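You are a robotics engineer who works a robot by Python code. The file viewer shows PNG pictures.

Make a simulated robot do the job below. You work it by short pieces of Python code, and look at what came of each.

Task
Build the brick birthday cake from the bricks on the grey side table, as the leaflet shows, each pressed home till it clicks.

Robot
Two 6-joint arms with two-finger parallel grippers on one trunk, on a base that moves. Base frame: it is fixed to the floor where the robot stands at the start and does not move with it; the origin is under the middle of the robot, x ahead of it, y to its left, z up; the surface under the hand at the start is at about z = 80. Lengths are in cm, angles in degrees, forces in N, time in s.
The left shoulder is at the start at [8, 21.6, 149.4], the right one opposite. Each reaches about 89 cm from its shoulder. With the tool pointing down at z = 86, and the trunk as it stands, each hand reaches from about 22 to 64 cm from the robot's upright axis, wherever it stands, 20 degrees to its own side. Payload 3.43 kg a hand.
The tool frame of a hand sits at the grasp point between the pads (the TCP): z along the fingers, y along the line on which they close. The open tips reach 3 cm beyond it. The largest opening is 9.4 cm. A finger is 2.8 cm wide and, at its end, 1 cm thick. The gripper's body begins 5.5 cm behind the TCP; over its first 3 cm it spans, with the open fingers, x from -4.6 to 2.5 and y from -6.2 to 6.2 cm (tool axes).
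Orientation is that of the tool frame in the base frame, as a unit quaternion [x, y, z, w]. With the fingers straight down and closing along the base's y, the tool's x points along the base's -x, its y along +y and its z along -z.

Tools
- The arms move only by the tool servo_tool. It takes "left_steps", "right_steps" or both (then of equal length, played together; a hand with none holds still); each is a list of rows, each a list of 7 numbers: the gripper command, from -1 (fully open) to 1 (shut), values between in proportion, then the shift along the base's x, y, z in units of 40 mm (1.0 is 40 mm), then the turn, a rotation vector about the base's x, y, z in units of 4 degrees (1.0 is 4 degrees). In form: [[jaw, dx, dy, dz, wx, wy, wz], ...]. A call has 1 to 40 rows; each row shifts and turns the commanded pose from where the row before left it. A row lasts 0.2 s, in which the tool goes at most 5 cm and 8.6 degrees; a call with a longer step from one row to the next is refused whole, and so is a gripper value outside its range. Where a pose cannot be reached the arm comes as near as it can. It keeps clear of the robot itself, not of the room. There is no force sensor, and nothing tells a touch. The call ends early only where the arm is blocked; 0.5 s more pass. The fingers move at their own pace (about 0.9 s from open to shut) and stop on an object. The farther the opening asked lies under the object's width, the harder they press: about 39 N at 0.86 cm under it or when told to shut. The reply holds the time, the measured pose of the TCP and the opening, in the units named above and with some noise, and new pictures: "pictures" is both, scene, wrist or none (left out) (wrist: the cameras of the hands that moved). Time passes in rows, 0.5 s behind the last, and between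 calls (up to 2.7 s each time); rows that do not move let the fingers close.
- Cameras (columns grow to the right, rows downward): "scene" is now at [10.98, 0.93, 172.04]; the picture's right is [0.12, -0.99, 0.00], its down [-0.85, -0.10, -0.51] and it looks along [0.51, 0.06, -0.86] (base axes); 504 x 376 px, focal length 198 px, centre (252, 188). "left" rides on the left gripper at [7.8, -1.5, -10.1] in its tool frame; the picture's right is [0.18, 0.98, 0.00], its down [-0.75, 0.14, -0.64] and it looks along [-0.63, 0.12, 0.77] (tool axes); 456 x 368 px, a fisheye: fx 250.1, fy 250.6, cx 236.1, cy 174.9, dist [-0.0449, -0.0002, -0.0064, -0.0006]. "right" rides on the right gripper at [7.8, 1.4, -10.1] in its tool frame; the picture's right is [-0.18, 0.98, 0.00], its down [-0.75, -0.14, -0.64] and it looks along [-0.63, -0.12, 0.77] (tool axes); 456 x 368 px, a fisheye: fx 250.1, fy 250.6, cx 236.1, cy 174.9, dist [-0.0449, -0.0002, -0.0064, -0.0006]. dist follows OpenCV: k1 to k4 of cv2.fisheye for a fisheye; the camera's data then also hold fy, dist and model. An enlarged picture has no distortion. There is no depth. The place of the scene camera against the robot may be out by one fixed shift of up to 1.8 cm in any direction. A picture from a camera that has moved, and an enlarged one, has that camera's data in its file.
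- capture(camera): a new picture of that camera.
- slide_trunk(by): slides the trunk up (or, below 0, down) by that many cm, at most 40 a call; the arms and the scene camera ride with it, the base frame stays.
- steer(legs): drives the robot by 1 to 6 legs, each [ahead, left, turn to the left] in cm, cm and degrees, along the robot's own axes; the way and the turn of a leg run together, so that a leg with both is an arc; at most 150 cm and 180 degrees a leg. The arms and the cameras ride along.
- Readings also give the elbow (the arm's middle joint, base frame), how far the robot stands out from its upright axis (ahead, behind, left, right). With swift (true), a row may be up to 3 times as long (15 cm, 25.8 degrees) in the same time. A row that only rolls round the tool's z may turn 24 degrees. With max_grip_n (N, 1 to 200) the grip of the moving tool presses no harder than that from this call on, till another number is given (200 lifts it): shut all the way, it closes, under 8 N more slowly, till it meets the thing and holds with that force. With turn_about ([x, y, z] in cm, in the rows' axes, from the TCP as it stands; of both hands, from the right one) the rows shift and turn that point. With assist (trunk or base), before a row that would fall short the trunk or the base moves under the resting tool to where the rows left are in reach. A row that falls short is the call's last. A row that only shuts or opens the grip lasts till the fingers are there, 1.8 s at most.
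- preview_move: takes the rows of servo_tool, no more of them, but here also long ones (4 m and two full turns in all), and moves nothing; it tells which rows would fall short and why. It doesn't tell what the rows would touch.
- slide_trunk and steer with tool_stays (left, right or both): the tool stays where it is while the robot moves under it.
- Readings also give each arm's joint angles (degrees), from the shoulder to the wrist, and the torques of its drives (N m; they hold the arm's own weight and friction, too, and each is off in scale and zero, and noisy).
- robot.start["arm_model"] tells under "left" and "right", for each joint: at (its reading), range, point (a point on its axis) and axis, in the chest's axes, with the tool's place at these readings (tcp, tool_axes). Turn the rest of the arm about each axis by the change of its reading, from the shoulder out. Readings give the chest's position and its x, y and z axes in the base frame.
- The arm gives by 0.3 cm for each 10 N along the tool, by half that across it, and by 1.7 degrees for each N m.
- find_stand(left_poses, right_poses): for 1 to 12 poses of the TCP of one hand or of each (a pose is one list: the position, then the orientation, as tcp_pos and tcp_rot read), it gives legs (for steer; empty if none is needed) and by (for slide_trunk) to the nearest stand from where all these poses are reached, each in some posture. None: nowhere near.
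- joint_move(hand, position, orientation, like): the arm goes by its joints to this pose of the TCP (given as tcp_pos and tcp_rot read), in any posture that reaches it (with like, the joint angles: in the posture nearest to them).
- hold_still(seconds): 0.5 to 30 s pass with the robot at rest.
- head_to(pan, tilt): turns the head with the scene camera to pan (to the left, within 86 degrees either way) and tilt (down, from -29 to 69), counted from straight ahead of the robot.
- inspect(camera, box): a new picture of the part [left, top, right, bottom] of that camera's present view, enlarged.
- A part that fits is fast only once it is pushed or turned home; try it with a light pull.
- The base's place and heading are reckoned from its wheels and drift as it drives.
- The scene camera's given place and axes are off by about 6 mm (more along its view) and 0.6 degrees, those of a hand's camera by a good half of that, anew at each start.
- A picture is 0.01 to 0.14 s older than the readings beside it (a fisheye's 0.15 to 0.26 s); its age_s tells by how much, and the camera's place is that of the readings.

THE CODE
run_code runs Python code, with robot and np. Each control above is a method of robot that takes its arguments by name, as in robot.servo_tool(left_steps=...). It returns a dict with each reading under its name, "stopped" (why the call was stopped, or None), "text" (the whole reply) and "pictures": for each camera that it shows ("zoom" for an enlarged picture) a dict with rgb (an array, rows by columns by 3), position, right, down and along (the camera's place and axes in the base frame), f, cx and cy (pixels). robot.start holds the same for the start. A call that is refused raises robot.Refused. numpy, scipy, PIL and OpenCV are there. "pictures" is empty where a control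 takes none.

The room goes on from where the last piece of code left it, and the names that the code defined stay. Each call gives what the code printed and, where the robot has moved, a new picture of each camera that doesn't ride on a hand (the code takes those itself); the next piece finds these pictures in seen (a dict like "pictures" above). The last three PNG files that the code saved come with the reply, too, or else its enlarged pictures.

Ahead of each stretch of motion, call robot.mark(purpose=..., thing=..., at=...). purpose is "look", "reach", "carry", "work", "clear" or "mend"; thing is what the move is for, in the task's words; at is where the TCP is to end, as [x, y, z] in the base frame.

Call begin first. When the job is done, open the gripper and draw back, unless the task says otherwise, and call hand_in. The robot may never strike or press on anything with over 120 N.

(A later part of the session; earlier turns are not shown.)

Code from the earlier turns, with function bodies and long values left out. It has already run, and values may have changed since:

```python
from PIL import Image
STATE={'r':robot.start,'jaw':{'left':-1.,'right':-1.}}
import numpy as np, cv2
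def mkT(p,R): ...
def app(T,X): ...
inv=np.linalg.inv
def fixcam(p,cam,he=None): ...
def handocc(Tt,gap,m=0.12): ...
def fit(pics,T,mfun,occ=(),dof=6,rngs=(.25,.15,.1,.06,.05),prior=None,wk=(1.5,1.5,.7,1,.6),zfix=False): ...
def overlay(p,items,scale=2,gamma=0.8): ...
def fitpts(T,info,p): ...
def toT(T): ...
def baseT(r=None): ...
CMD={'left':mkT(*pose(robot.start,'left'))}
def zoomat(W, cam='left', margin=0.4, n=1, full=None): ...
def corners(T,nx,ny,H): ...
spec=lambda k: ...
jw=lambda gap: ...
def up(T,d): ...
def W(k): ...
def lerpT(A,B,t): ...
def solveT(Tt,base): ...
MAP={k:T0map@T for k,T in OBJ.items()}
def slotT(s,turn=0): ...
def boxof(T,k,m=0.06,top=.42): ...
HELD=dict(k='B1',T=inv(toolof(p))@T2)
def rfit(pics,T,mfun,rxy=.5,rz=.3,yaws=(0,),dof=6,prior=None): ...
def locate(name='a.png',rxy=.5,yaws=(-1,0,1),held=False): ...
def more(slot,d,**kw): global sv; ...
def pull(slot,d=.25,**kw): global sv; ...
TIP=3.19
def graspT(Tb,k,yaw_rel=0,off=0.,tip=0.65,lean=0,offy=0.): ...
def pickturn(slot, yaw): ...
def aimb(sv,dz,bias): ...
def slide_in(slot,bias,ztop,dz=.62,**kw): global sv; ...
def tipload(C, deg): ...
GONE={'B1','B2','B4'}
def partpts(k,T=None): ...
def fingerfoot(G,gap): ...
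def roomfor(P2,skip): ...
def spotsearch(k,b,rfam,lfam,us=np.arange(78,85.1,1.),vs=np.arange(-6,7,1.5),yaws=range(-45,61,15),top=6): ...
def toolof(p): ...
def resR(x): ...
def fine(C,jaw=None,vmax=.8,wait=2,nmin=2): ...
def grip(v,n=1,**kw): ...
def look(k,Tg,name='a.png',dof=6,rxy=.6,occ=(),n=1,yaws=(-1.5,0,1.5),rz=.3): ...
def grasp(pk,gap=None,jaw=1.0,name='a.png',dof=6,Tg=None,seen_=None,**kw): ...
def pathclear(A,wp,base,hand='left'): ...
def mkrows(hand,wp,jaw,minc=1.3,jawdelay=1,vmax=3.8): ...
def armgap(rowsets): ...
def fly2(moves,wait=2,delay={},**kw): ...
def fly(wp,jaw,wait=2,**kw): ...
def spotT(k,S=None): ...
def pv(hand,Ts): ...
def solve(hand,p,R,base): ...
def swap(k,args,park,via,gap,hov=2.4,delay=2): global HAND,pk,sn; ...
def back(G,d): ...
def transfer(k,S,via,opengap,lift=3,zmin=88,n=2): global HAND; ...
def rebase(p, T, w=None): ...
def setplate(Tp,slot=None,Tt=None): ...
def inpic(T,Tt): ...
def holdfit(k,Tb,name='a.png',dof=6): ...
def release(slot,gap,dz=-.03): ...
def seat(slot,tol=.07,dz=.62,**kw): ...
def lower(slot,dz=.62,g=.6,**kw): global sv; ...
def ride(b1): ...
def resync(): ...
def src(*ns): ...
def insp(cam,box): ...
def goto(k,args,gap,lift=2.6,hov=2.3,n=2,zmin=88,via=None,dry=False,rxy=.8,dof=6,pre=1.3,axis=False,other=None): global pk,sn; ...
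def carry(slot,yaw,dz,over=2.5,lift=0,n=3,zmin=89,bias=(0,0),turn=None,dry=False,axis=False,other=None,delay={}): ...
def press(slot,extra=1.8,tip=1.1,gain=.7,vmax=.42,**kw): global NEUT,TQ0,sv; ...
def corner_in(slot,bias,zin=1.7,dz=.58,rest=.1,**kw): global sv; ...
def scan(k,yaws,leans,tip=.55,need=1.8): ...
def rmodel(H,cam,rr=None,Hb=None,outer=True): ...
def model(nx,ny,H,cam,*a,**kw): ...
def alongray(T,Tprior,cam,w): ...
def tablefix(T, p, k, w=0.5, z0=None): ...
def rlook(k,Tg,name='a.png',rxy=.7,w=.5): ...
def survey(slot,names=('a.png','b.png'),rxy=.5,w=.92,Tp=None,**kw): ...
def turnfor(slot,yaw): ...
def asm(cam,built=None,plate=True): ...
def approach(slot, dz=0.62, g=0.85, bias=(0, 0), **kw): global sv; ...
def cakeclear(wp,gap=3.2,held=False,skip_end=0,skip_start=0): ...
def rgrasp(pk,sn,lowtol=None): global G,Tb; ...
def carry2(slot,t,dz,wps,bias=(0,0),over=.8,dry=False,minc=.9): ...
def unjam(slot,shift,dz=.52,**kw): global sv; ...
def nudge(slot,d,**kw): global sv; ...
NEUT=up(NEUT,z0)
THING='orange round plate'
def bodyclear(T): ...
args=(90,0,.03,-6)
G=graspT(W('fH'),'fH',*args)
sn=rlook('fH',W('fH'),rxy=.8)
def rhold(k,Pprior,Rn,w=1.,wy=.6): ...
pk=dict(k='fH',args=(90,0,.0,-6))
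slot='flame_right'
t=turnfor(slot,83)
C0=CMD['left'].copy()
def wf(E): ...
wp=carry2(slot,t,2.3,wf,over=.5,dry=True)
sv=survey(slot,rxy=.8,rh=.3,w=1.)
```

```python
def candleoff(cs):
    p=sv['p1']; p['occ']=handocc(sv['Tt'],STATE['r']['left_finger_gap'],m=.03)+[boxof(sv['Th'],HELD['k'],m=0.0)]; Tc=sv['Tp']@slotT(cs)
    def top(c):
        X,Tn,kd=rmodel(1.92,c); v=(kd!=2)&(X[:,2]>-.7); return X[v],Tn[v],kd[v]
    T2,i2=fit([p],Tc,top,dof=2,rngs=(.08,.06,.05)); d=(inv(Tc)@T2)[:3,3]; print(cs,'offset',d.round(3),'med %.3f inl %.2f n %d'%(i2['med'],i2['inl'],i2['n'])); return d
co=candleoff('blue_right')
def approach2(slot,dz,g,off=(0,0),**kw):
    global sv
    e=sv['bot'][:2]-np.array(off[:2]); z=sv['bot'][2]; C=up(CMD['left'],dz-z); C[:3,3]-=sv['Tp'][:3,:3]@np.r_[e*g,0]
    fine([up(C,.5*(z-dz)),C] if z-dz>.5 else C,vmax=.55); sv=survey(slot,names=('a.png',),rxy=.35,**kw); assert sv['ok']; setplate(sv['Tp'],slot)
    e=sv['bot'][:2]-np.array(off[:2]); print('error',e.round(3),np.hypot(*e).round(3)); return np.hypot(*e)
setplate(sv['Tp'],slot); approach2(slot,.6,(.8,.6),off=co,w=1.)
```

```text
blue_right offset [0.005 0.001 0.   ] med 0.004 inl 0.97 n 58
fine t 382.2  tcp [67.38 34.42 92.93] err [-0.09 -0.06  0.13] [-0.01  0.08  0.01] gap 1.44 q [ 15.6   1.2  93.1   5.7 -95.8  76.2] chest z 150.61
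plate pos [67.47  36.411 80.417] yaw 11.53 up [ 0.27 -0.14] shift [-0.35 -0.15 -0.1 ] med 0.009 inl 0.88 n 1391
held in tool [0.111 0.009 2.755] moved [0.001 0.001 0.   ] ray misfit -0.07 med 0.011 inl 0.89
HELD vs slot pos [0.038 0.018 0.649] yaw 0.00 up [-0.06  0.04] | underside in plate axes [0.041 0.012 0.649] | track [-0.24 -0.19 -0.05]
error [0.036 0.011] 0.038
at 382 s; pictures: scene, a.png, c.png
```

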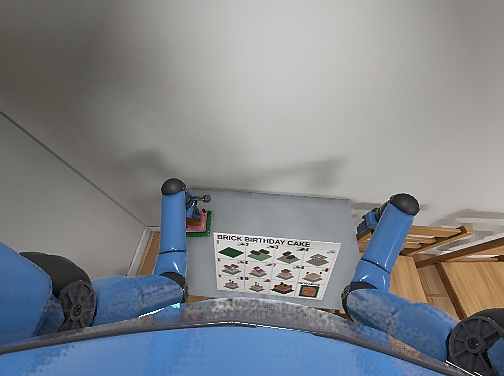

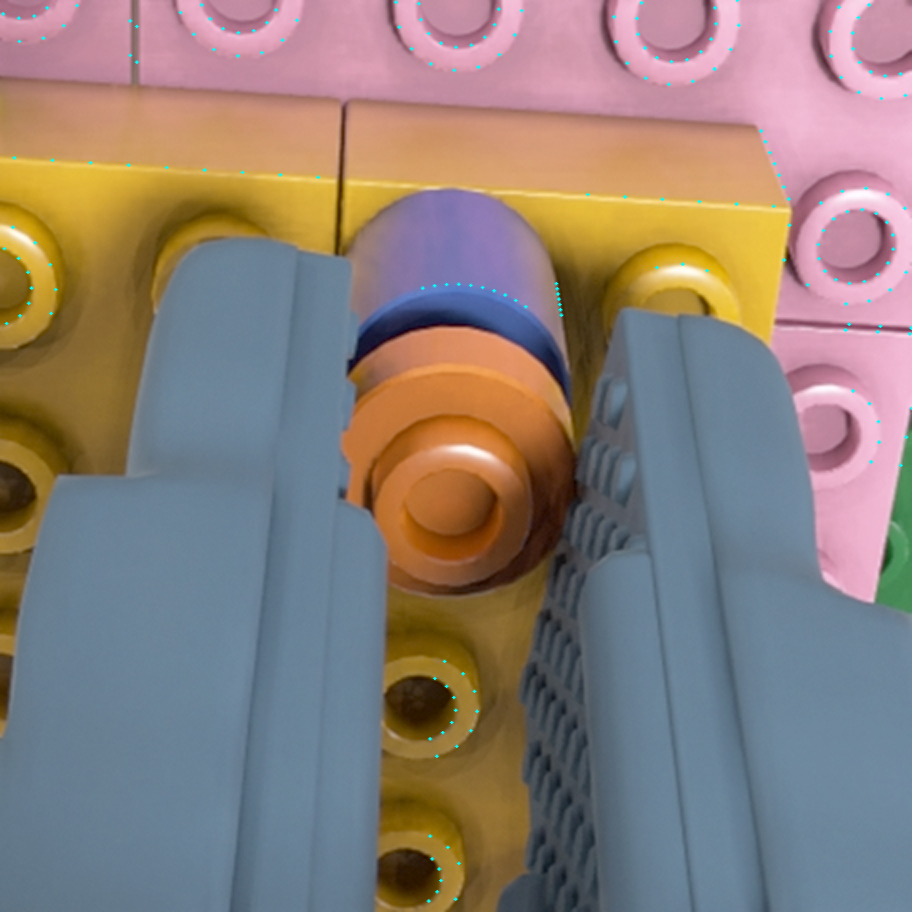

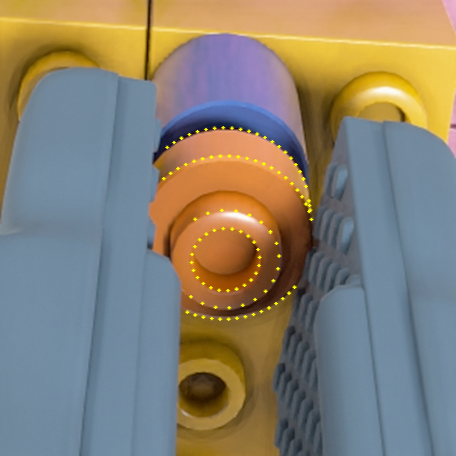

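```python
press(slot,extra=.2,gain=0.3,tip=0,vmax=.3,w=1.,rh=.25)
if sv['bot'][2]<.25: more(slot,.8,w=1.)
```

```text
fine t 383.3  tcp [67.27 34.39 91.96] err [-0.19 -0.08  0.01] [0.08 0.   0.01] gap 1.44 q [ 15.7   1.2  91.7   5.7 -94.5  76. ] chest z 150.72
force [ 2.   1.  -6.3]
plate pos [67.454 36.442 80.301] yaw 11.48 up [ 0.31 -0.04] shift [-0.3  -0.14 -0.16] med 0.008 inl 0.88 n 1341
held in tool [0.109 0.013 2.754] moved [-0.002  0.004 -0.002] ray misfit -0.06 med 0.012 inl 0.82
HELD vs slot pos [ 0.003  0.021 -0.002] yaw 0.00 up [-0.16  0.03] | underside in plate axes [ 0.008  0.02  -0.002] | track [-0.28 -0.13  0.03]
fine t 384.2  tcp [67.26 34.39 91.95] err [-0.2  -0.08  0.8 ] [-0.08 -0.17  0.02] gap 1.44 q [ 15.9   1.4  91.3   5.9 -94.2  75.7] chest z 150.67
force [  3.2   3.8 -25.7]
plate pos [67.463 36.542 80.386] yaw 11.40 up [ 0.12 -0.21] shift [-0.29 -0.04 -0.08] med 0.009 inl 0.88 n 1341
held in tool [0.111 0.009 2.755] moved [ 0.002 -0.004  0.002] ray misfit -0.05 med 0.013 inl 0.87
HELD vs slot pos [ 0.002  0.014 -0.031] yaw 0.00 up [-0.34  0.11] | underside in plate axes [ 0.007  0.012 -0.031] | track [-0.32 -0.06  0.88]
at 384 s; pictures: scene, a.png, c.png
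```

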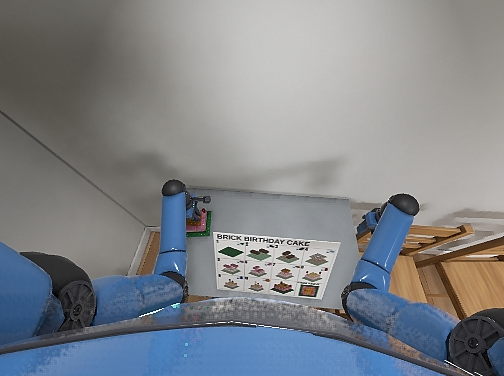

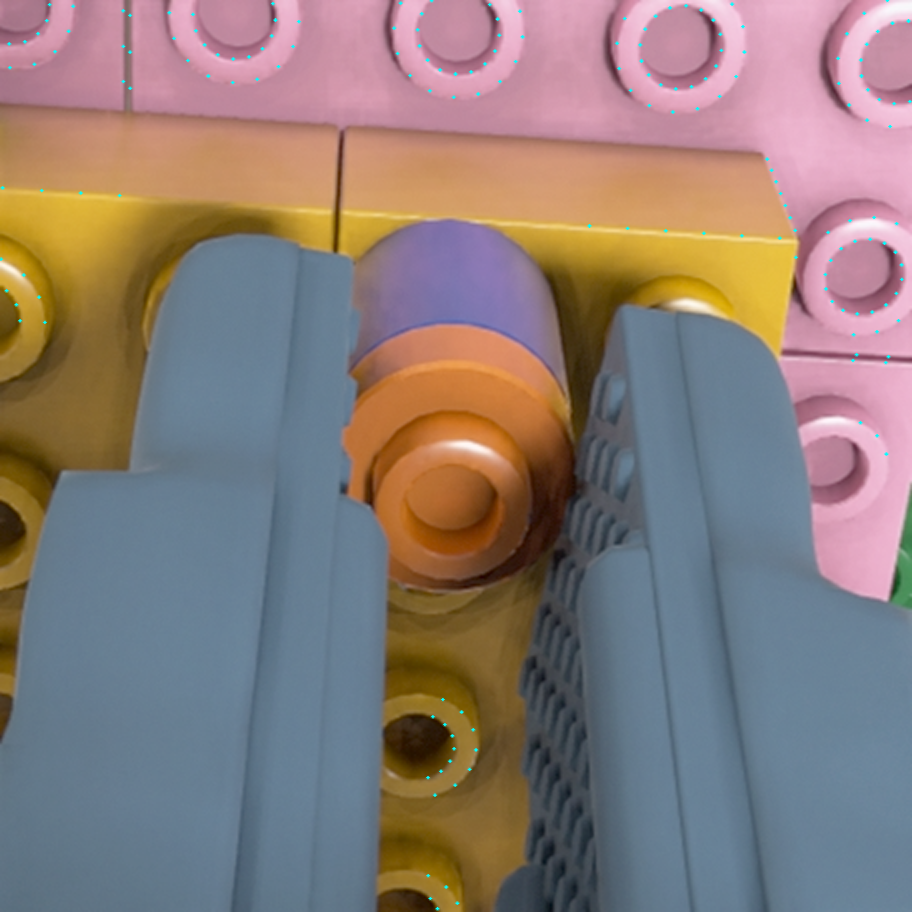

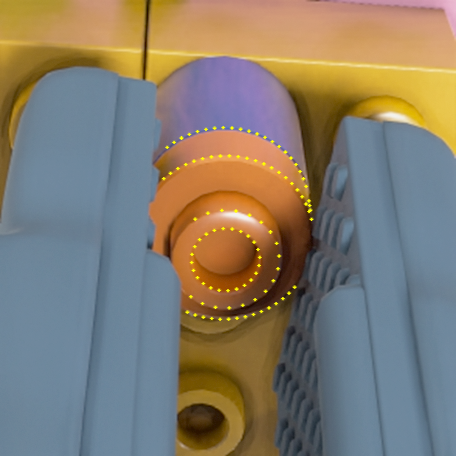

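```python
z0=sv['rel'][2,3]; pull(slot,d=.25,w=1.)
```

```text
fine t 385.3  tcp [67.22 34.52 92.28] err [-0.24  0.05 -0.12] [0.07 0.17 0.17] gap 1.44 q [ 15.9   1.   92.3   5.7 -95.   75.9] chest z 150.57
force [0.7 1.1 0.4]
plate pos [67.351 36.494 80.448] yaw 11.22 up [0.21 0.33] shift [-0.4  -0.09 -0.02] med 0.008 inl 0.89 n 1336
held in tool [0.117 0.008 2.759] moved [ 0.006 -0.001  0.003] ray misfit -0.21 med 0.014 inl 0.80
HELD vs slot pos [ 0.006  0.006 -0.025] yaw -0.00 up [-0.05 -0.45] | underside in plate axes [ 0.008  0.01  -0.025] | track [-0.41 -0.03 -0.27]
at 385 s; pictures: scene, a.png, c.png
```

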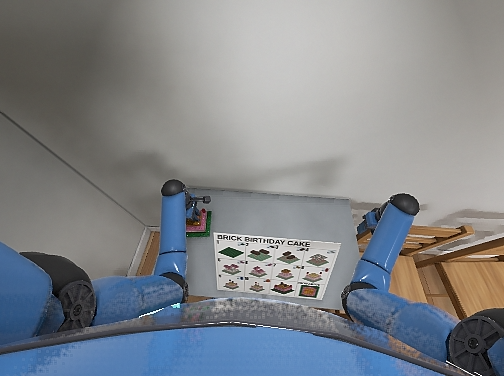

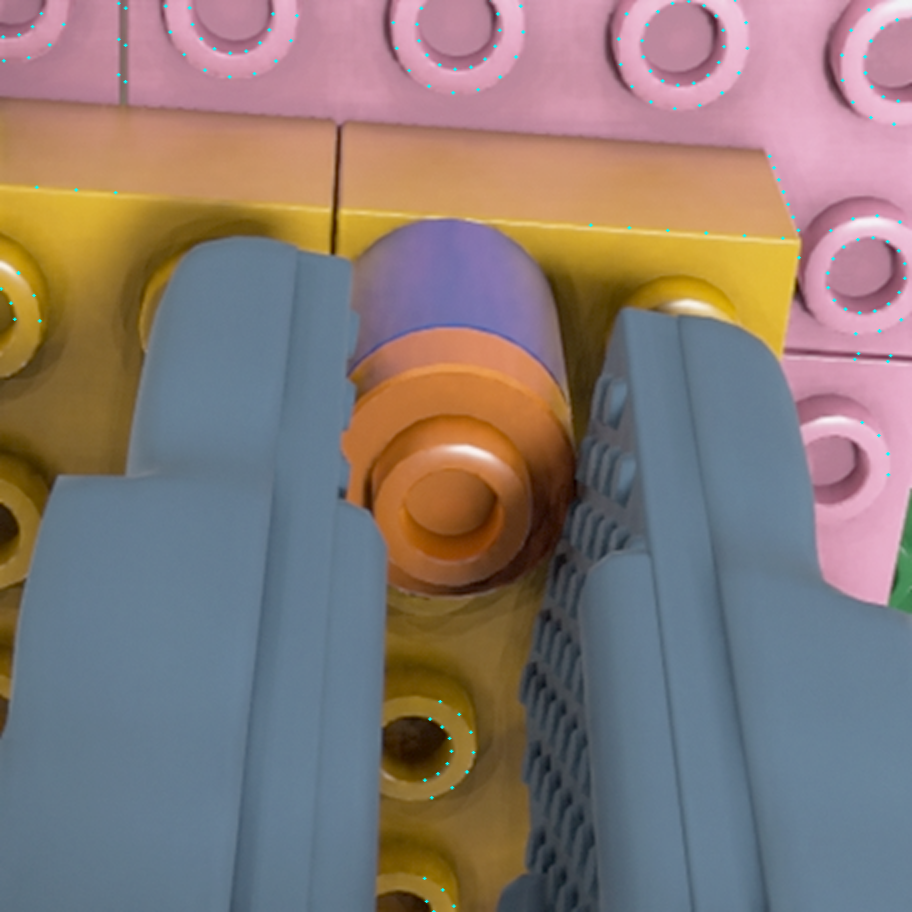

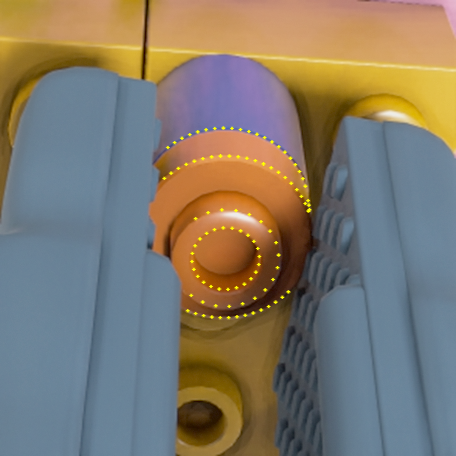

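```python
NEUT=up(NEUT,-.05); release(slot,3.0,dz=-.08)
b=baseT(); MAP['fL'][:2,3]=[51.05,40.0]
for y in(20,30,40):
    for L_ in(-3,-4,-5,-6,-7):
        G=graspT(W('fL'),'fL',y,0,.0,L_); print(y,L_,np.round(solveT(toT(up(G,2.0)),b)[1],1),pv('left',[up(G,4),up(G,2),G])[:90])
```

```text
release t 386.2  tcp [67.16 34.48 91.95] err [-0.3   0.01 -0.07] [0.07 0.17 0.17] gap 2.96 q [ 15.9   1.   91.9   5.7 -94.5  75.8] chest z 150.57
plate pos [67.412 36.504 80.217] yaw 11.22 up [0.3 0. ] shift [-0.34 -0.08 -0.25] med 0.011 inl 0.76 n 1223
20 -3 1.5 left hand would fall short: row 1, 2 (row 1: the arm would meet the robot's body; short by
20 -4 2.1 left hand would fall short: row 1 (row 1: the arm would meet the robot's body; short by 0.
20 -5 2.7 every row is in reach
20 -6 3.4 every row is in reach
20 -7 4.0 every row is in reach
30 -3 1.5 left hand would fall short: row 1, 2 (row 1: the arm would meet the robot's body; short by
30 -4 2.2 left hand would fall short: row 1 (row 1: the arm would meet the robot's body; short by 0.
30 -5 2.8 every row is in reach
30 -6 3.5 every row is in reach
30 -7 4.1 every row is in reach
40 -3 1.5 left hand would fall short: row 1, 2 (row 1: the arm would meet the robot's body; short by
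40 -4 2.2 left hand would fall short: row 1 (row 1: the arm would meet the robot's body; short by 1.
40 -5 2.8 every row is in reach
40 -6 3.5 every row is in reach
40 -7 4.1 every row is in reach
at 386 s; pictures: scene, a.png
```

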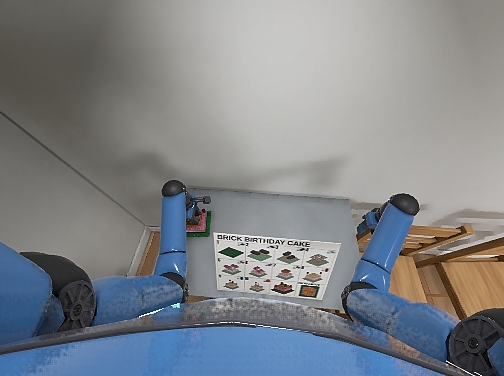

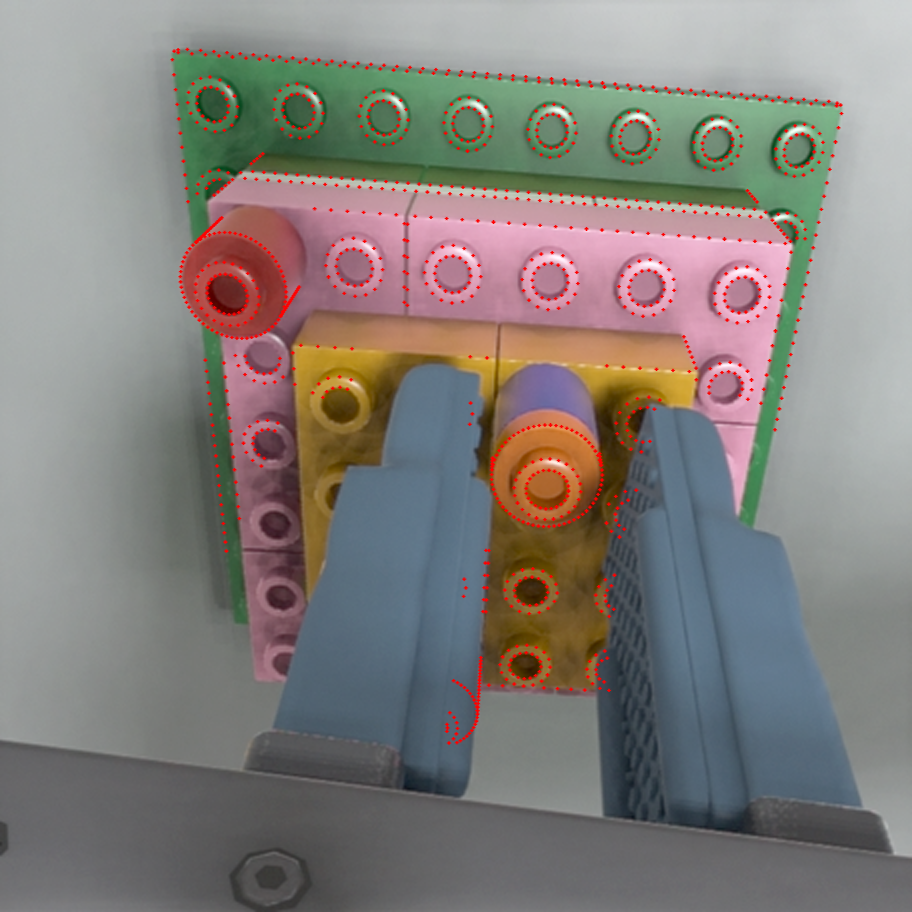

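```python
args=(35,0,.0,-6.2); pk=dict(k='fL',args=args); G=graspT(W('fL'),'fL',*args)
L=up(CMD['left'],2.3); E=up(G,3.8); M=lerpT(L,E,.42); M[2,3]=L[2,3]-.8; M2=lerpT(L,E,.8); M2[2,3]=E[2,3]+3.2
wp=[L,M,M2,E,up(G,2.0)]; cc=cakeclear(wp,3.0); print([toT(T)[:3,3].round(1) for T in wp],pathclear(CMD['left'],wp,b),cc,[bodyclear(T) for T in wp],pv('left',wp+[G])[:100])
assert min(cc[3:])>.9
robot.mark(purpose='reach',thing=THING,at=list(G[:3,3])); fly(wp,jw(3.0))
sn=rlook('fL',W('fL'),rxy=.8)
```

```text
[array([69.9, 28.6, 94.3]), array([62.1, 33.5, 93.5]), array([55. , 37.9, 90. ]), array([51.3, 40.2, 86.8]), array([51.3, 40.2, 85. ])] (11, np.float64(3.0), np.float64(7.8)) [0.7, 0.7, 1.0, 1.4, 1.2, 1.2, 1.2, 1.3, 1.9, 2.8, 3.1, 3.1, 3.0, 2.8, 2.9, 3.3, 3.8, 4.4, 5.2, 5.8, 6.5, 7.3, 7.9, 8.6, 9.4, 10.2, 11.0, 11.4, 11.4] [np.float64(10.0), np.float64(9.74), np.float64(8.9), np.float64(9.08), np.float64(8.32)] every row is in reach
left 11 rows, minclear 7.8
arm gap 31.0
left t 388.9  tcp [47.75 44.42 84.99] err [-0.27 -0.09 -0.06] [0.15 0.07 0.04] gap 2.96 q [ 48.3 -11.9  92.1  -1.4 -86.1 -11.7] chest z 150.58
fL pos [47.553 44.181 80.359] yaw 4.76 up [0. 0.] | shift [-0.2  -0.11 -0.01] med 0.004 inl 0.96 n 148
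   on table [47.55 44.17 80.38] in tool [-0.28  0.02  4.61]
at 389 s; pictures: scene, a.png
```

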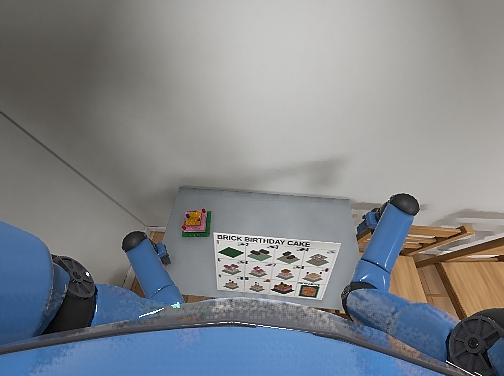

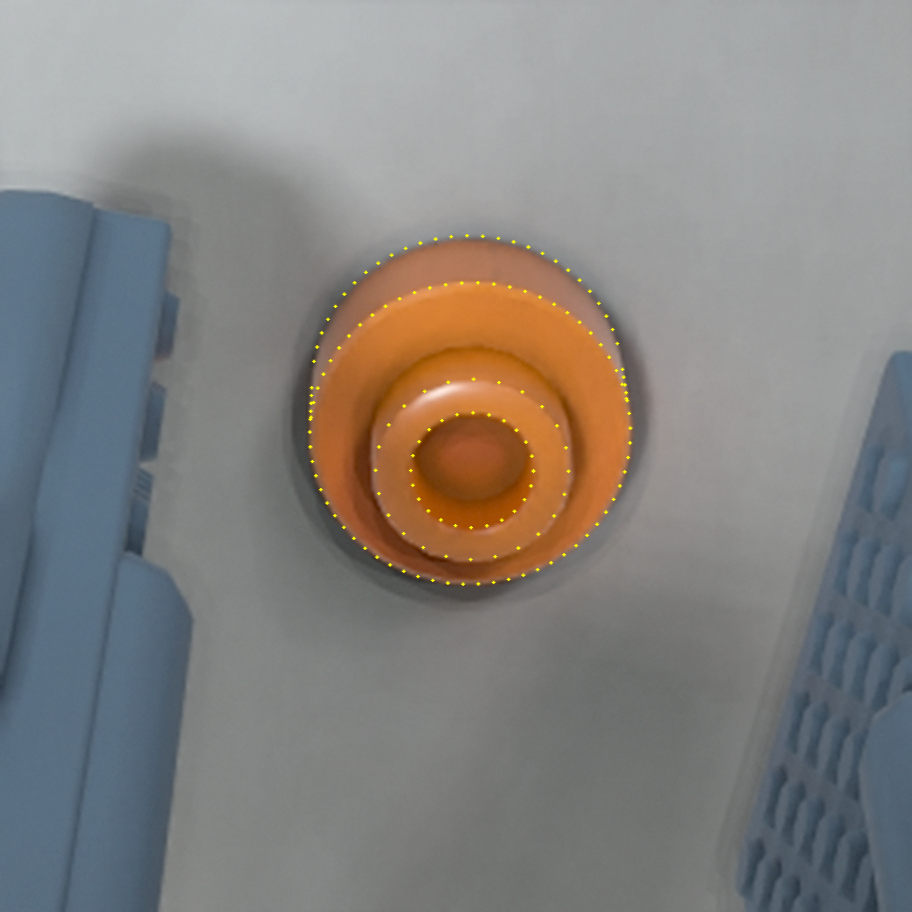

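```python
P,want=rgrasp(pk,sn,lowtol=.09)
```

```text
to go [ 0.08  0.11 -1.93]
fine t 390.0  tcp [47.73 44.52 83.14] err [-0.37 -0.1   0.03] [ 0.22 -0.14  0.05] gap 2.96 q [ 48.5 -10.7  87.6  -1.4 -82.7 -11.9] chest z 150.58
fL pos [47.651 44.227 80.277] yaw 4.88 up [-0.08 -0.22] | shift [ 0.1  -0.04 -0.14] med 0.005 inl 0.96 n 149
want [ 0.05 -0.    2.7 ] free [-0.02 -0.09  2.84] mix [ 0.02 -0.1   2.78]
grip t 390.8  tcp [47.75 44.51 83.14] err [-0.35 -0.11  0.03] [ 0.22 -0.14  0.05] gap 1.46 q [ 48.5 -10.7  87.6  -1.4 -82.7 -11.8] chest z 150.58
free [0.011 0.019 2.803] by y=0 [0.06  0.009 2.72 ] by prior [0.025 0.016 2.779] med 0.007 inl 0.96 n 103 gap 1.46
tips above underside 0.19
at 391 s; pictures: scene, b.png, a.png
```

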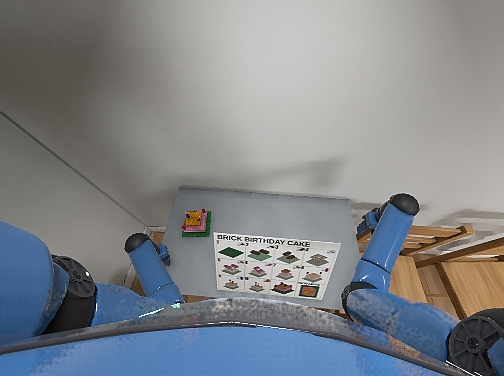

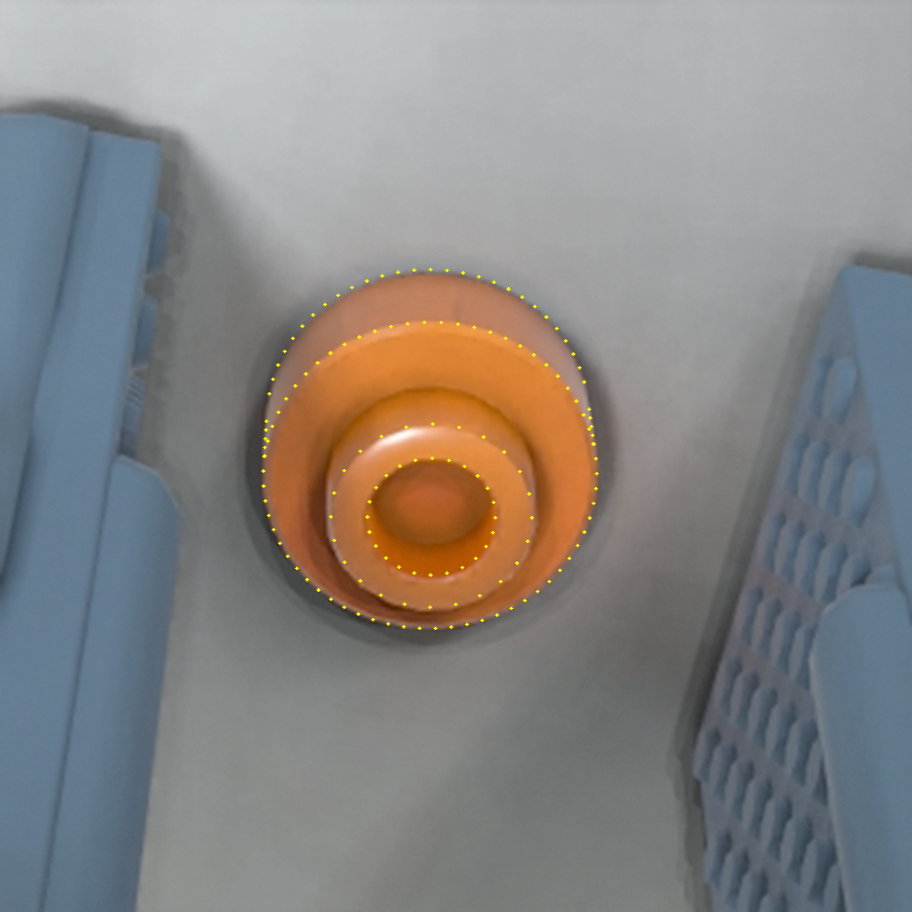

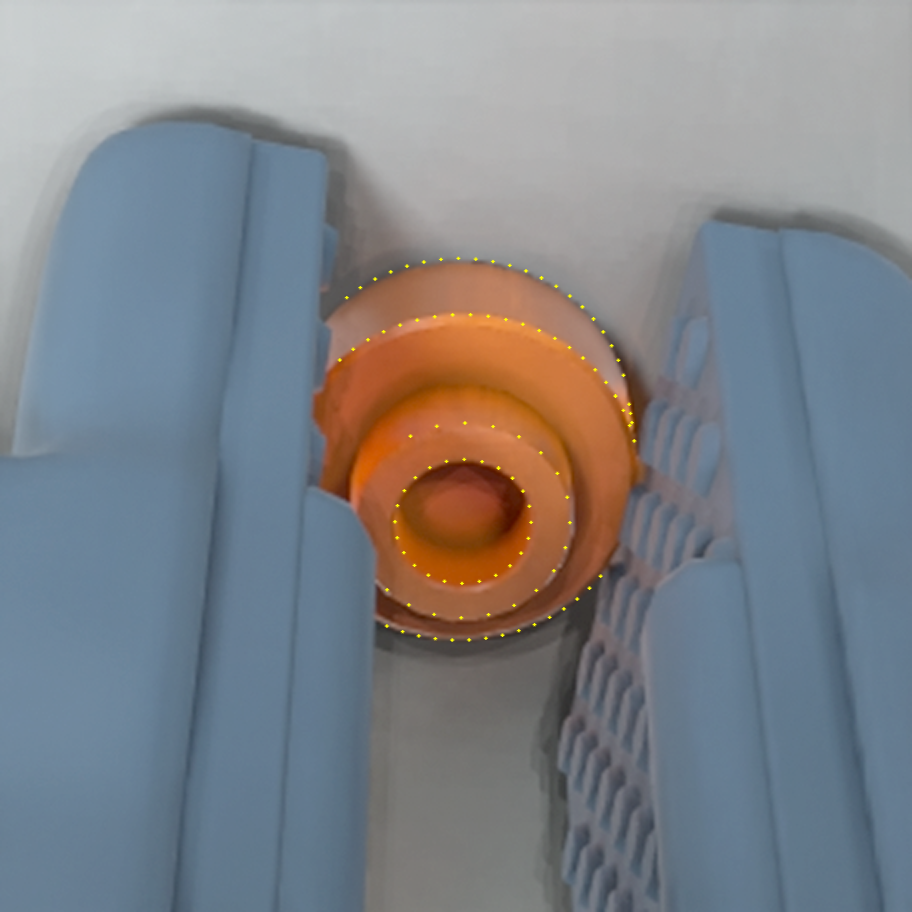

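```python
GONE.add('fL'); slot='flame_left'; t=turnfor(slot,25); C0=CMD['left'].copy()
def wf(E):
    M=lerpT(C0,E,.25); M[2,3]=C0[2,3]+.6*(E[2,3]-C0[2,3]); M2=lerpT(C0,E,.62); M2[2,3]=E[2,3]-.6
    return [up(C0,.7),up(lerpT(C0,E,.03),2.2),M,M2,E]
wp=carry2(slot,t,2.3,wf,over=.5,dry=True); print([bodyclear(T) for T in wp],pv('left',wp)[:80])
carry2(slot,t,2.3,wf,over=.5)
sv=survey(slot,rxy=.8,rh=.3,w=1.); print(sv['ok']); co=candleoff('blue_left')
```

```text
[array([51.4, 40.3, 83.8]), array([52. , 40.1, 85.6]), array([56.4, 38.6, 90.1]), array([63.7, 36. , 94.2]), array([71.2, 33.3, 94.8]), array([71.2, 33.3, 94.3])] (9, np.float64(4.3), np.float64(9.7)) [12.0, 11.9, 11.6, 11.3, 10.6, 9.9, 9.1, 8.4, 7.8, 7.2, 6.5, 5.9, 5.2, 4.5, 3.8, 3.4, 3.2, 3.3, 3.6, 3.8, 3.5, 2.8, 2.3, 2.2, 2.2, 2.3, 2.3, 1.9]
[np.float64(7.97), np.float64(7.97), np.float64(8.43), np.float64(10.11), np.float64(10.86), np.float64(10.36)] every row is in reach
[array([51.4, 40.3, 83.8]), array([52. , 40.1, 85.6]), array([56.4, 38.6, 90.1]), array([63.7, 36. , 94.2]), array([71.2, 33.3, 94.8]), array([71.2, 33.3, 94.3])] (9, np.float64(4.3), np.float64(9.7)) [12.0, 11.9, 11.6, 11.3, 10.6, 9.9, 9.1, 8.4, 7.8, 7.2, 6.5, 5.9, 5.2, 4.5, 3.8, 3.4, 3.2, 3.3, 3.6, 3.8, 3.5, 2.8, 2.3, 2.2, 2.2, 2.3, 2.3, 1.9]
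left 9 rows, minclear 9.7
arm gap 31.1
left t 393.7  tcp [68.08 39.1  94.29] err [-0.31 -0.19 -0.08] [0.3  0.18 0.3 ] gap 1.46 q [  19.6    7.4   88.4    1.1 -101.8   13.8] chest z 150.58
plate pos [67.664 36.469 80.344] yaw 11.38 up [ 0.16 -0.13] shift [-0.13 -0.12 -0.04] med 0.011 inl 0.80 n 1986
held in tool [0.05  0.016 2.745] moved [0.003 0.004 0.002] ray misfit -0.29 med 0.009 inl 0.87
HELD vs slot pos [-0.194 -0.092  2.201] yaw 0.00 up [-0.04 -0.29] | underside in plate axes [-0.206 -0.055  2.201] | track [-0.28 -0.26 -0.14]
True
blue_left offset [0.014 0.013 0.   ] med 0.003 inl 0.97 n 30
at 394 s; pictures: scene, a.png, b.png, c.png
```

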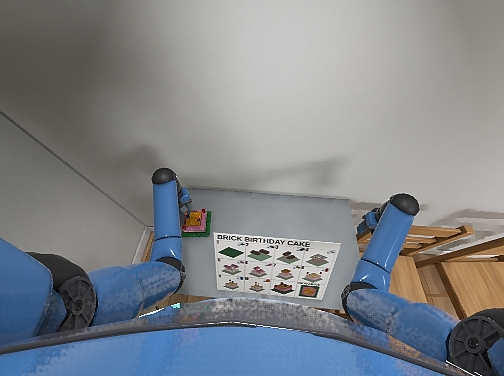

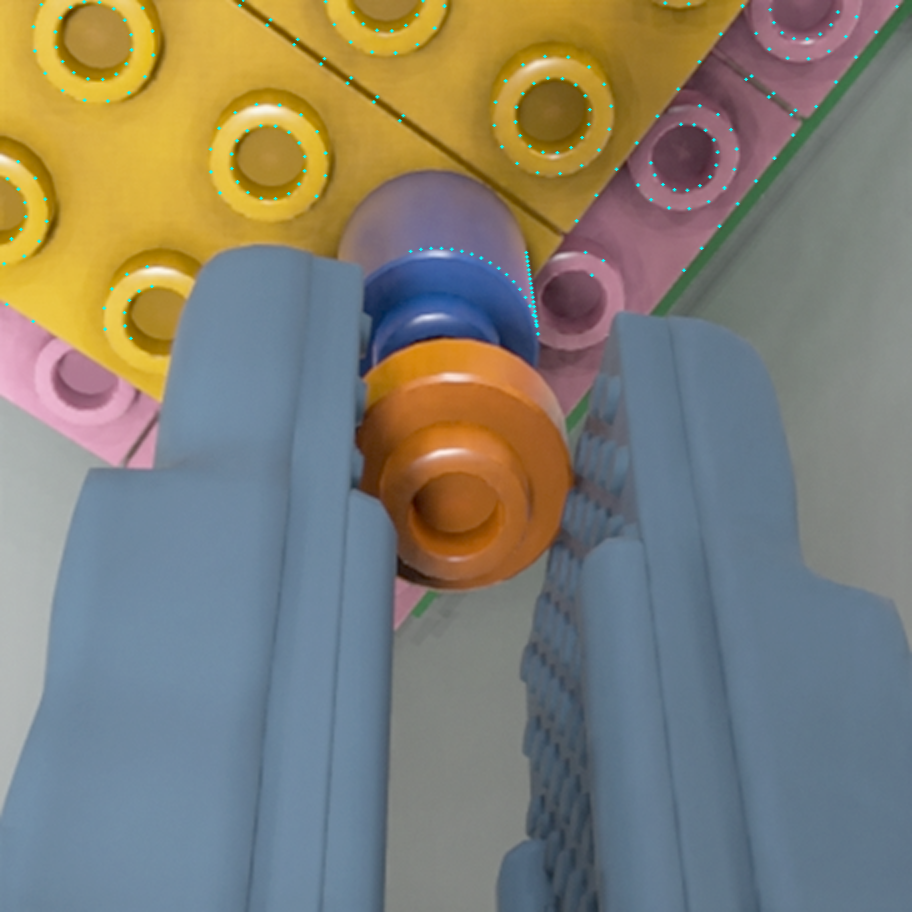

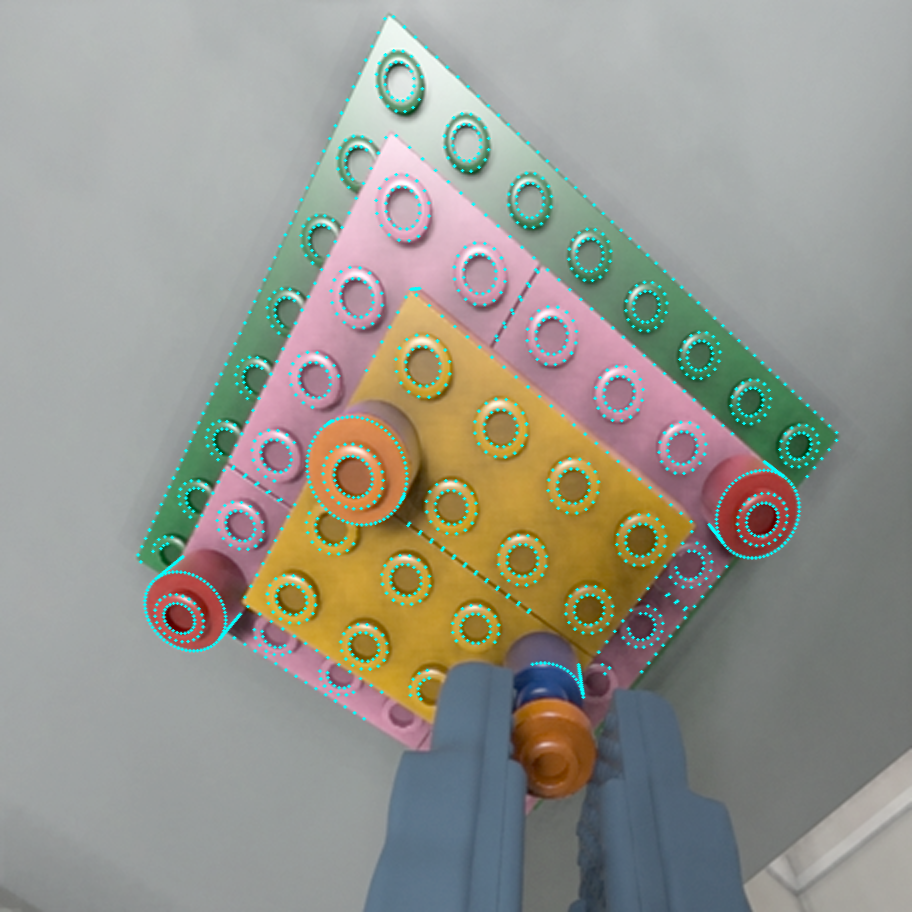

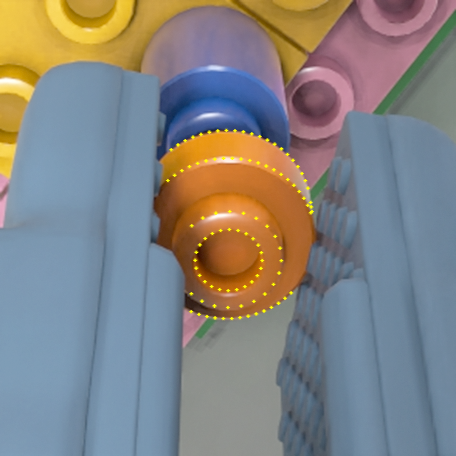

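```python
setplate(sv['Tp'],slot); e=approach2(slot,.6,(.9,.9),off=co,w=1.)
if e<.05:
    sv['rel'][:2,3]-=(sv['S'][:3,:3].T@sv['Tp'][:3,:3]@co)[:2]
    press(slot,extra=.25,gain=0.3,tip=0,vmax=.3,w=1.,rh=.25)
    if sv['bot'][2]<.25: more(slot,.75,w=1.)
```

```text
fine t 395.0  tcp [68.27 39.25 92.67] err [-0.3  -0.14 -0.1 ] [ 0.35  0.3  -0.21] gap 1.46 q [ 19.6   8.   84.7   1.  -98.8  13.2] chest z 150.58
plate pos [67.582 36.539 80.29 ] yaw 11.29 up [ 0.19 -0.13] shift [-0.39 -0.17 -0.2 ] med 0.013 inl 0.77 n 1874
held in tool [0.05  0.013 2.746] moved [ 0.001 -0.003  0.001] ray misfit -0.25 med 0.009 inl 0.90
HELD vs slot pos [0.051 0.07  0.618] yaw 0.00 up [ 0.11 -0.24] | underside in plate axes [0.062 0.063 0.618] | track [-0.29 -0.12 -0.17]
error [0.048 0.05 ] 0.069
at 395 s; pictures: scene, a.png, c.png
```

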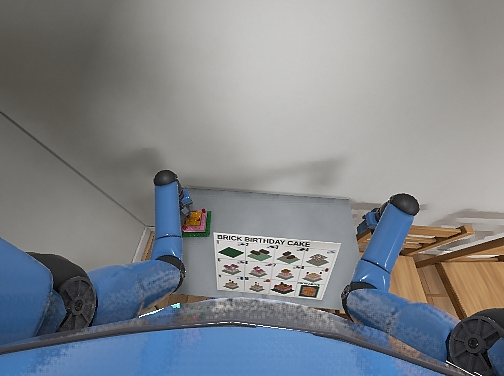

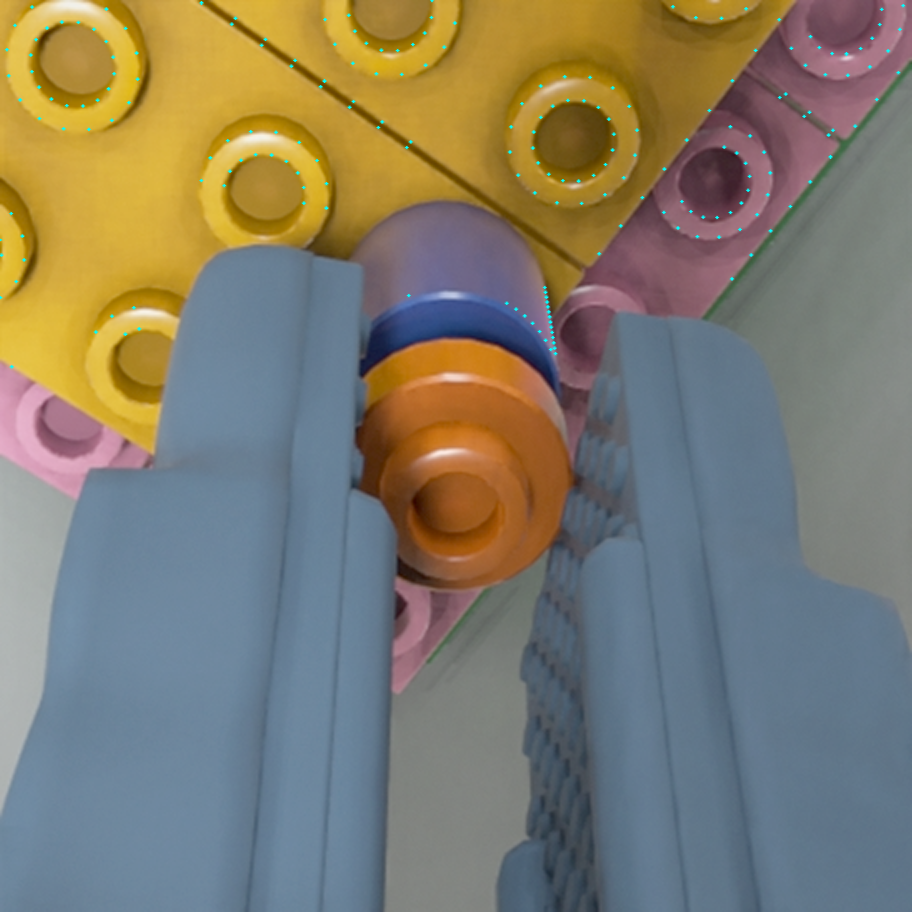

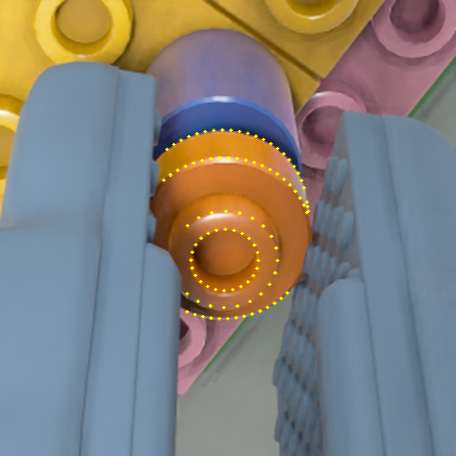

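```python
e=approach2(slot,.52,(.7,.55),off=co,w=1.)
if e<.052:
    sv['rel'][:2,3]-=(sv['S'][:3,:3].T@sv['Tp'][:3,:3]@co)[:2]
    press(slot,extra=.25,gain=0.2,tip=0,vmax=.3,w=1.,rh=.25)
    if sv['bot'][2]<.25: more(slot,.75,w=1.)
```

```text
fine t 396.2  tcp [68.36 39.17 92.67] err [-0.19 -0.19 -0.  ] [ 0.35  0.3  -0.21] gap 1.46 q [ 19.5   7.9  84.7   1.  -98.7  13.3] chest z 150.58
plate pos [67.433 36.567 80.408] yaw 11.28 up [ 0.18 -0.09] shift [-0.47 -0.07 -0.06] med 0.013 inl 0.79 n 1850
held in tool [0.049 0.013 2.745] moved [-0.001  0.    -0.   ] ray misfit -0.23 med 0.009 inl 0.92
HELD vs slot pos [ 0.015 -0.012  0.551] yaw 0.00 up [ 0.1  -0.25] | underside in plate axes [ 0.012 -0.012  0.551] | track [-0.45 -0.13 -0.03]
error [-0.001 -0.025] 0.025
fine t 397.2  tcp [68.35 39.27 92.14] err [-0.19 -0.09  0.27] [ 0.35  0.3  -0.21] gap 1.46 q [ 19.6   8.2  83.3   1.  -97.7  13.2] chest z 150.68
force [ 0.1  0.8 -8.3]
plate pos [67.511 36.579 80.482] yaw 11.29 up [ 0.09 -0.11] shift [-0.4  -0.1   0.04] med 0.012 inl 0.79 n 1823
held in tool [0.051 0.018 2.746] moved [0.002 0.005 0.   ] ray misfit -0.28 med 0.010 inl 0.87
HELD vs slot pos [-0.001  0.01   0.021] yaw 0.00 up [ 0.13 -0.24] | underside in plate axes [0.    0.013 0.021] | track [-0.4  -0.1   0.32]
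fine t 398.1  tcp [68.35 39.26 92.12] err [-0.19 -0.1   1.  ] [ 0.46  0.34 -0.22] gap 1.46 q [ 19.6   8.5  82.7   1.  -97.4  13.2] chest z 150.54
force [  2.7  -0.4 -21.6]
plate pos [67.51  36.569 80.481] yaw 11.28 up [ 0.17 -0.07] shift [-0.4  -0.11  0.04] med 0.012 inl 0.79 n 1825
held in tool [0.05  0.014 2.745] moved [-0.001 -0.004 -0.   ] ray misfit -0.20 med 0.012 inl 0.92
HELD vs slot pos [0.002 0.005 0.01 ] yaw 0.00 up [ 0.03 -0.34] | underside in plate axes [0.003 0.009 0.01 ] | track [-0.39 -0.11  1.06]
at 398 s; pictures: scene, a.png, c.png
```

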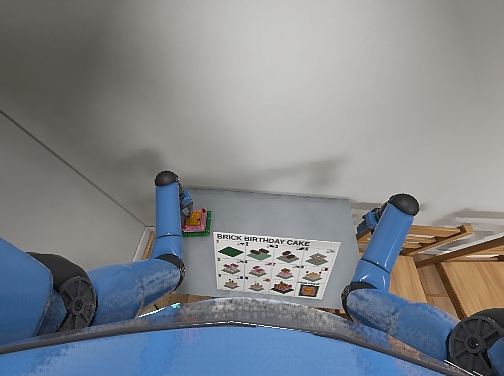

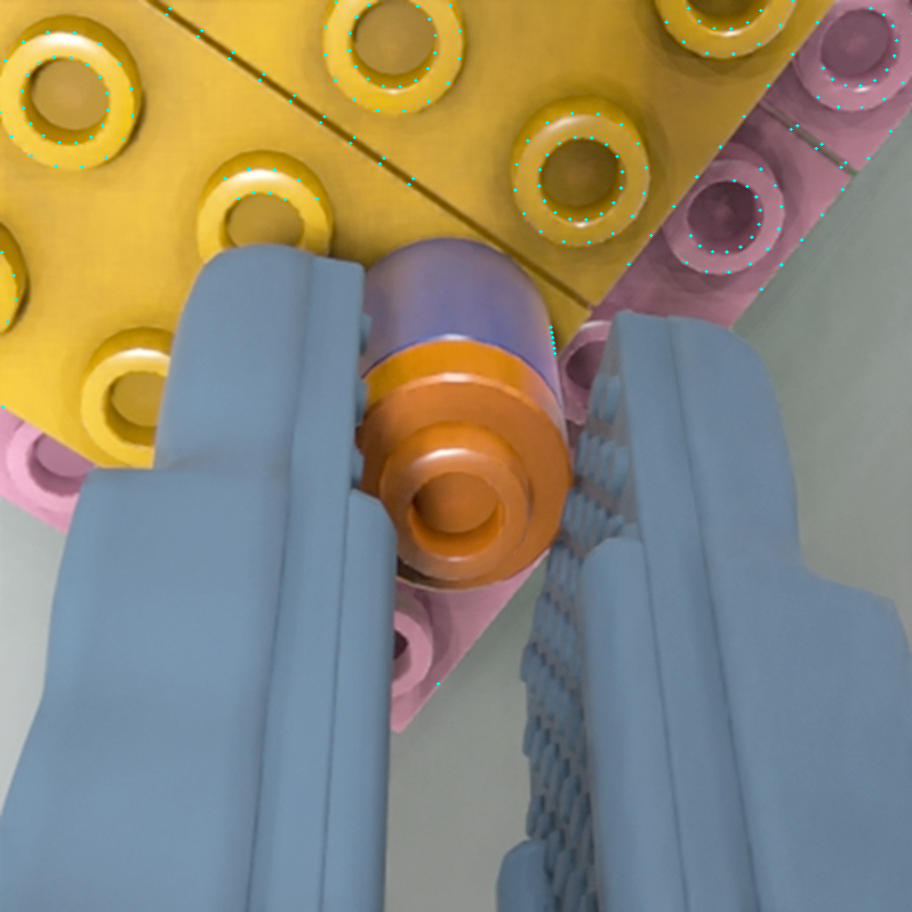

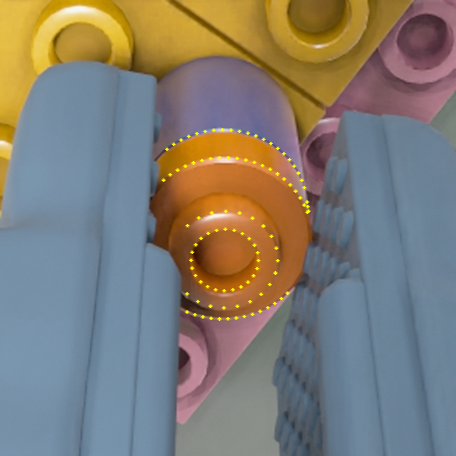

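```python
z0=sv['rel'][2,3]; pull(slot,d=.25,w=1.)
```

```text
fine t 399.2  tcp [68.38 39.27 92.17] err [-0.17 -0.09 -0.2 ] [ 0.35  0.3  -0.21] gap 1.46 q [ 19.6   8.   83.8   1.  -97.9  13.3] chest z 150.55
force [-1.4  0.8  1.7]
plate pos [67.54  36.578 80.506] yaw 11.24 up [ 0.12 -0.13] shift [-0.37 -0.1   0.07] med 0.013 inl 0.78 n 1827
held in tool [0.05  0.014 2.745] moved [0.    0.001 0.   ] ray misfit -0.23 med 0.011 inl 0.90
HELD vs slot pos [0.003 0.012 0.028] yaw 0.00 up [ 0.07 -0.23] | underside in plate axes [0.004 0.014 0.028] | track [-0.37 -0.11 -0.15]
at 399 s; pictures: scene, a.png, c.png
```

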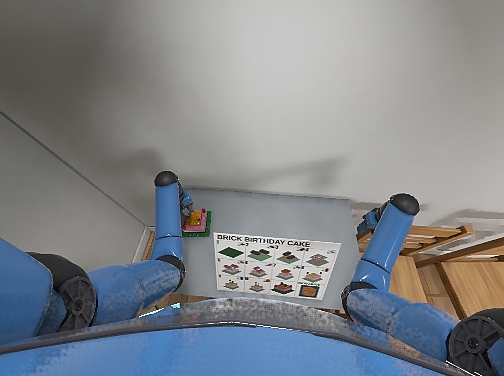

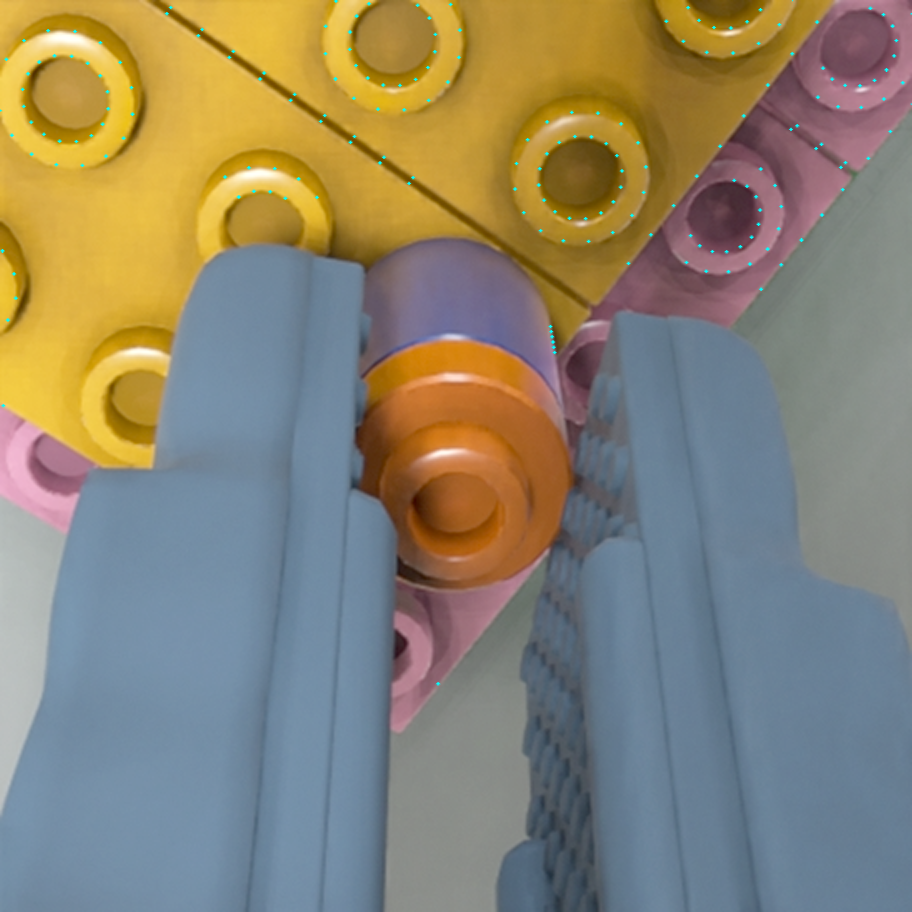

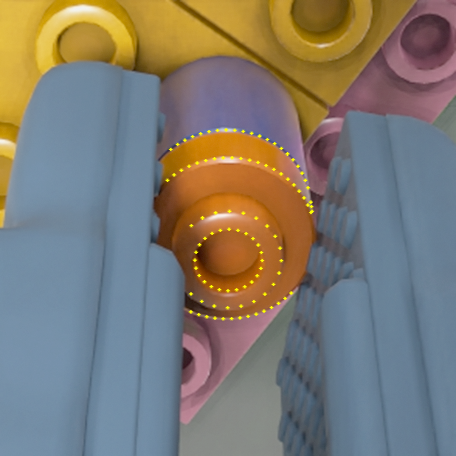

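```python
more(slot,-.16,w=1.)
```

```text
fine t 400.1  tcp [68.36 39.14 92.26] err [-0.19 -0.22 -0.27] [ 0.35  0.3  -0.21] gap 1.46 q [ 19.5   8.   84.    1.1 -98.1  13.4] chest z 150.57
force [-1.2 -1.3  4.2]
plate pos [67.727 36.639 80.546] yaw 11.30 up [ 0.35 -1.18] shift [-0.19 -0.04  0.11] med 0.013 inl 0.78 n 1794
held in tool [0.049 0.012 2.745] moved [-0.001 -0.002 -0.001] ray misfit -0.17 med 0.013 inl 0.91
HELD vs slot pos [-0.004  0.041  0.031] yaw -0.00 up [-0.09  0.84] | underside in plate axes [0.003 0.031 0.031] | track [-0.16 -0.18 -0.22]
at 400 s; pictures: scene, a.png, c.png
```

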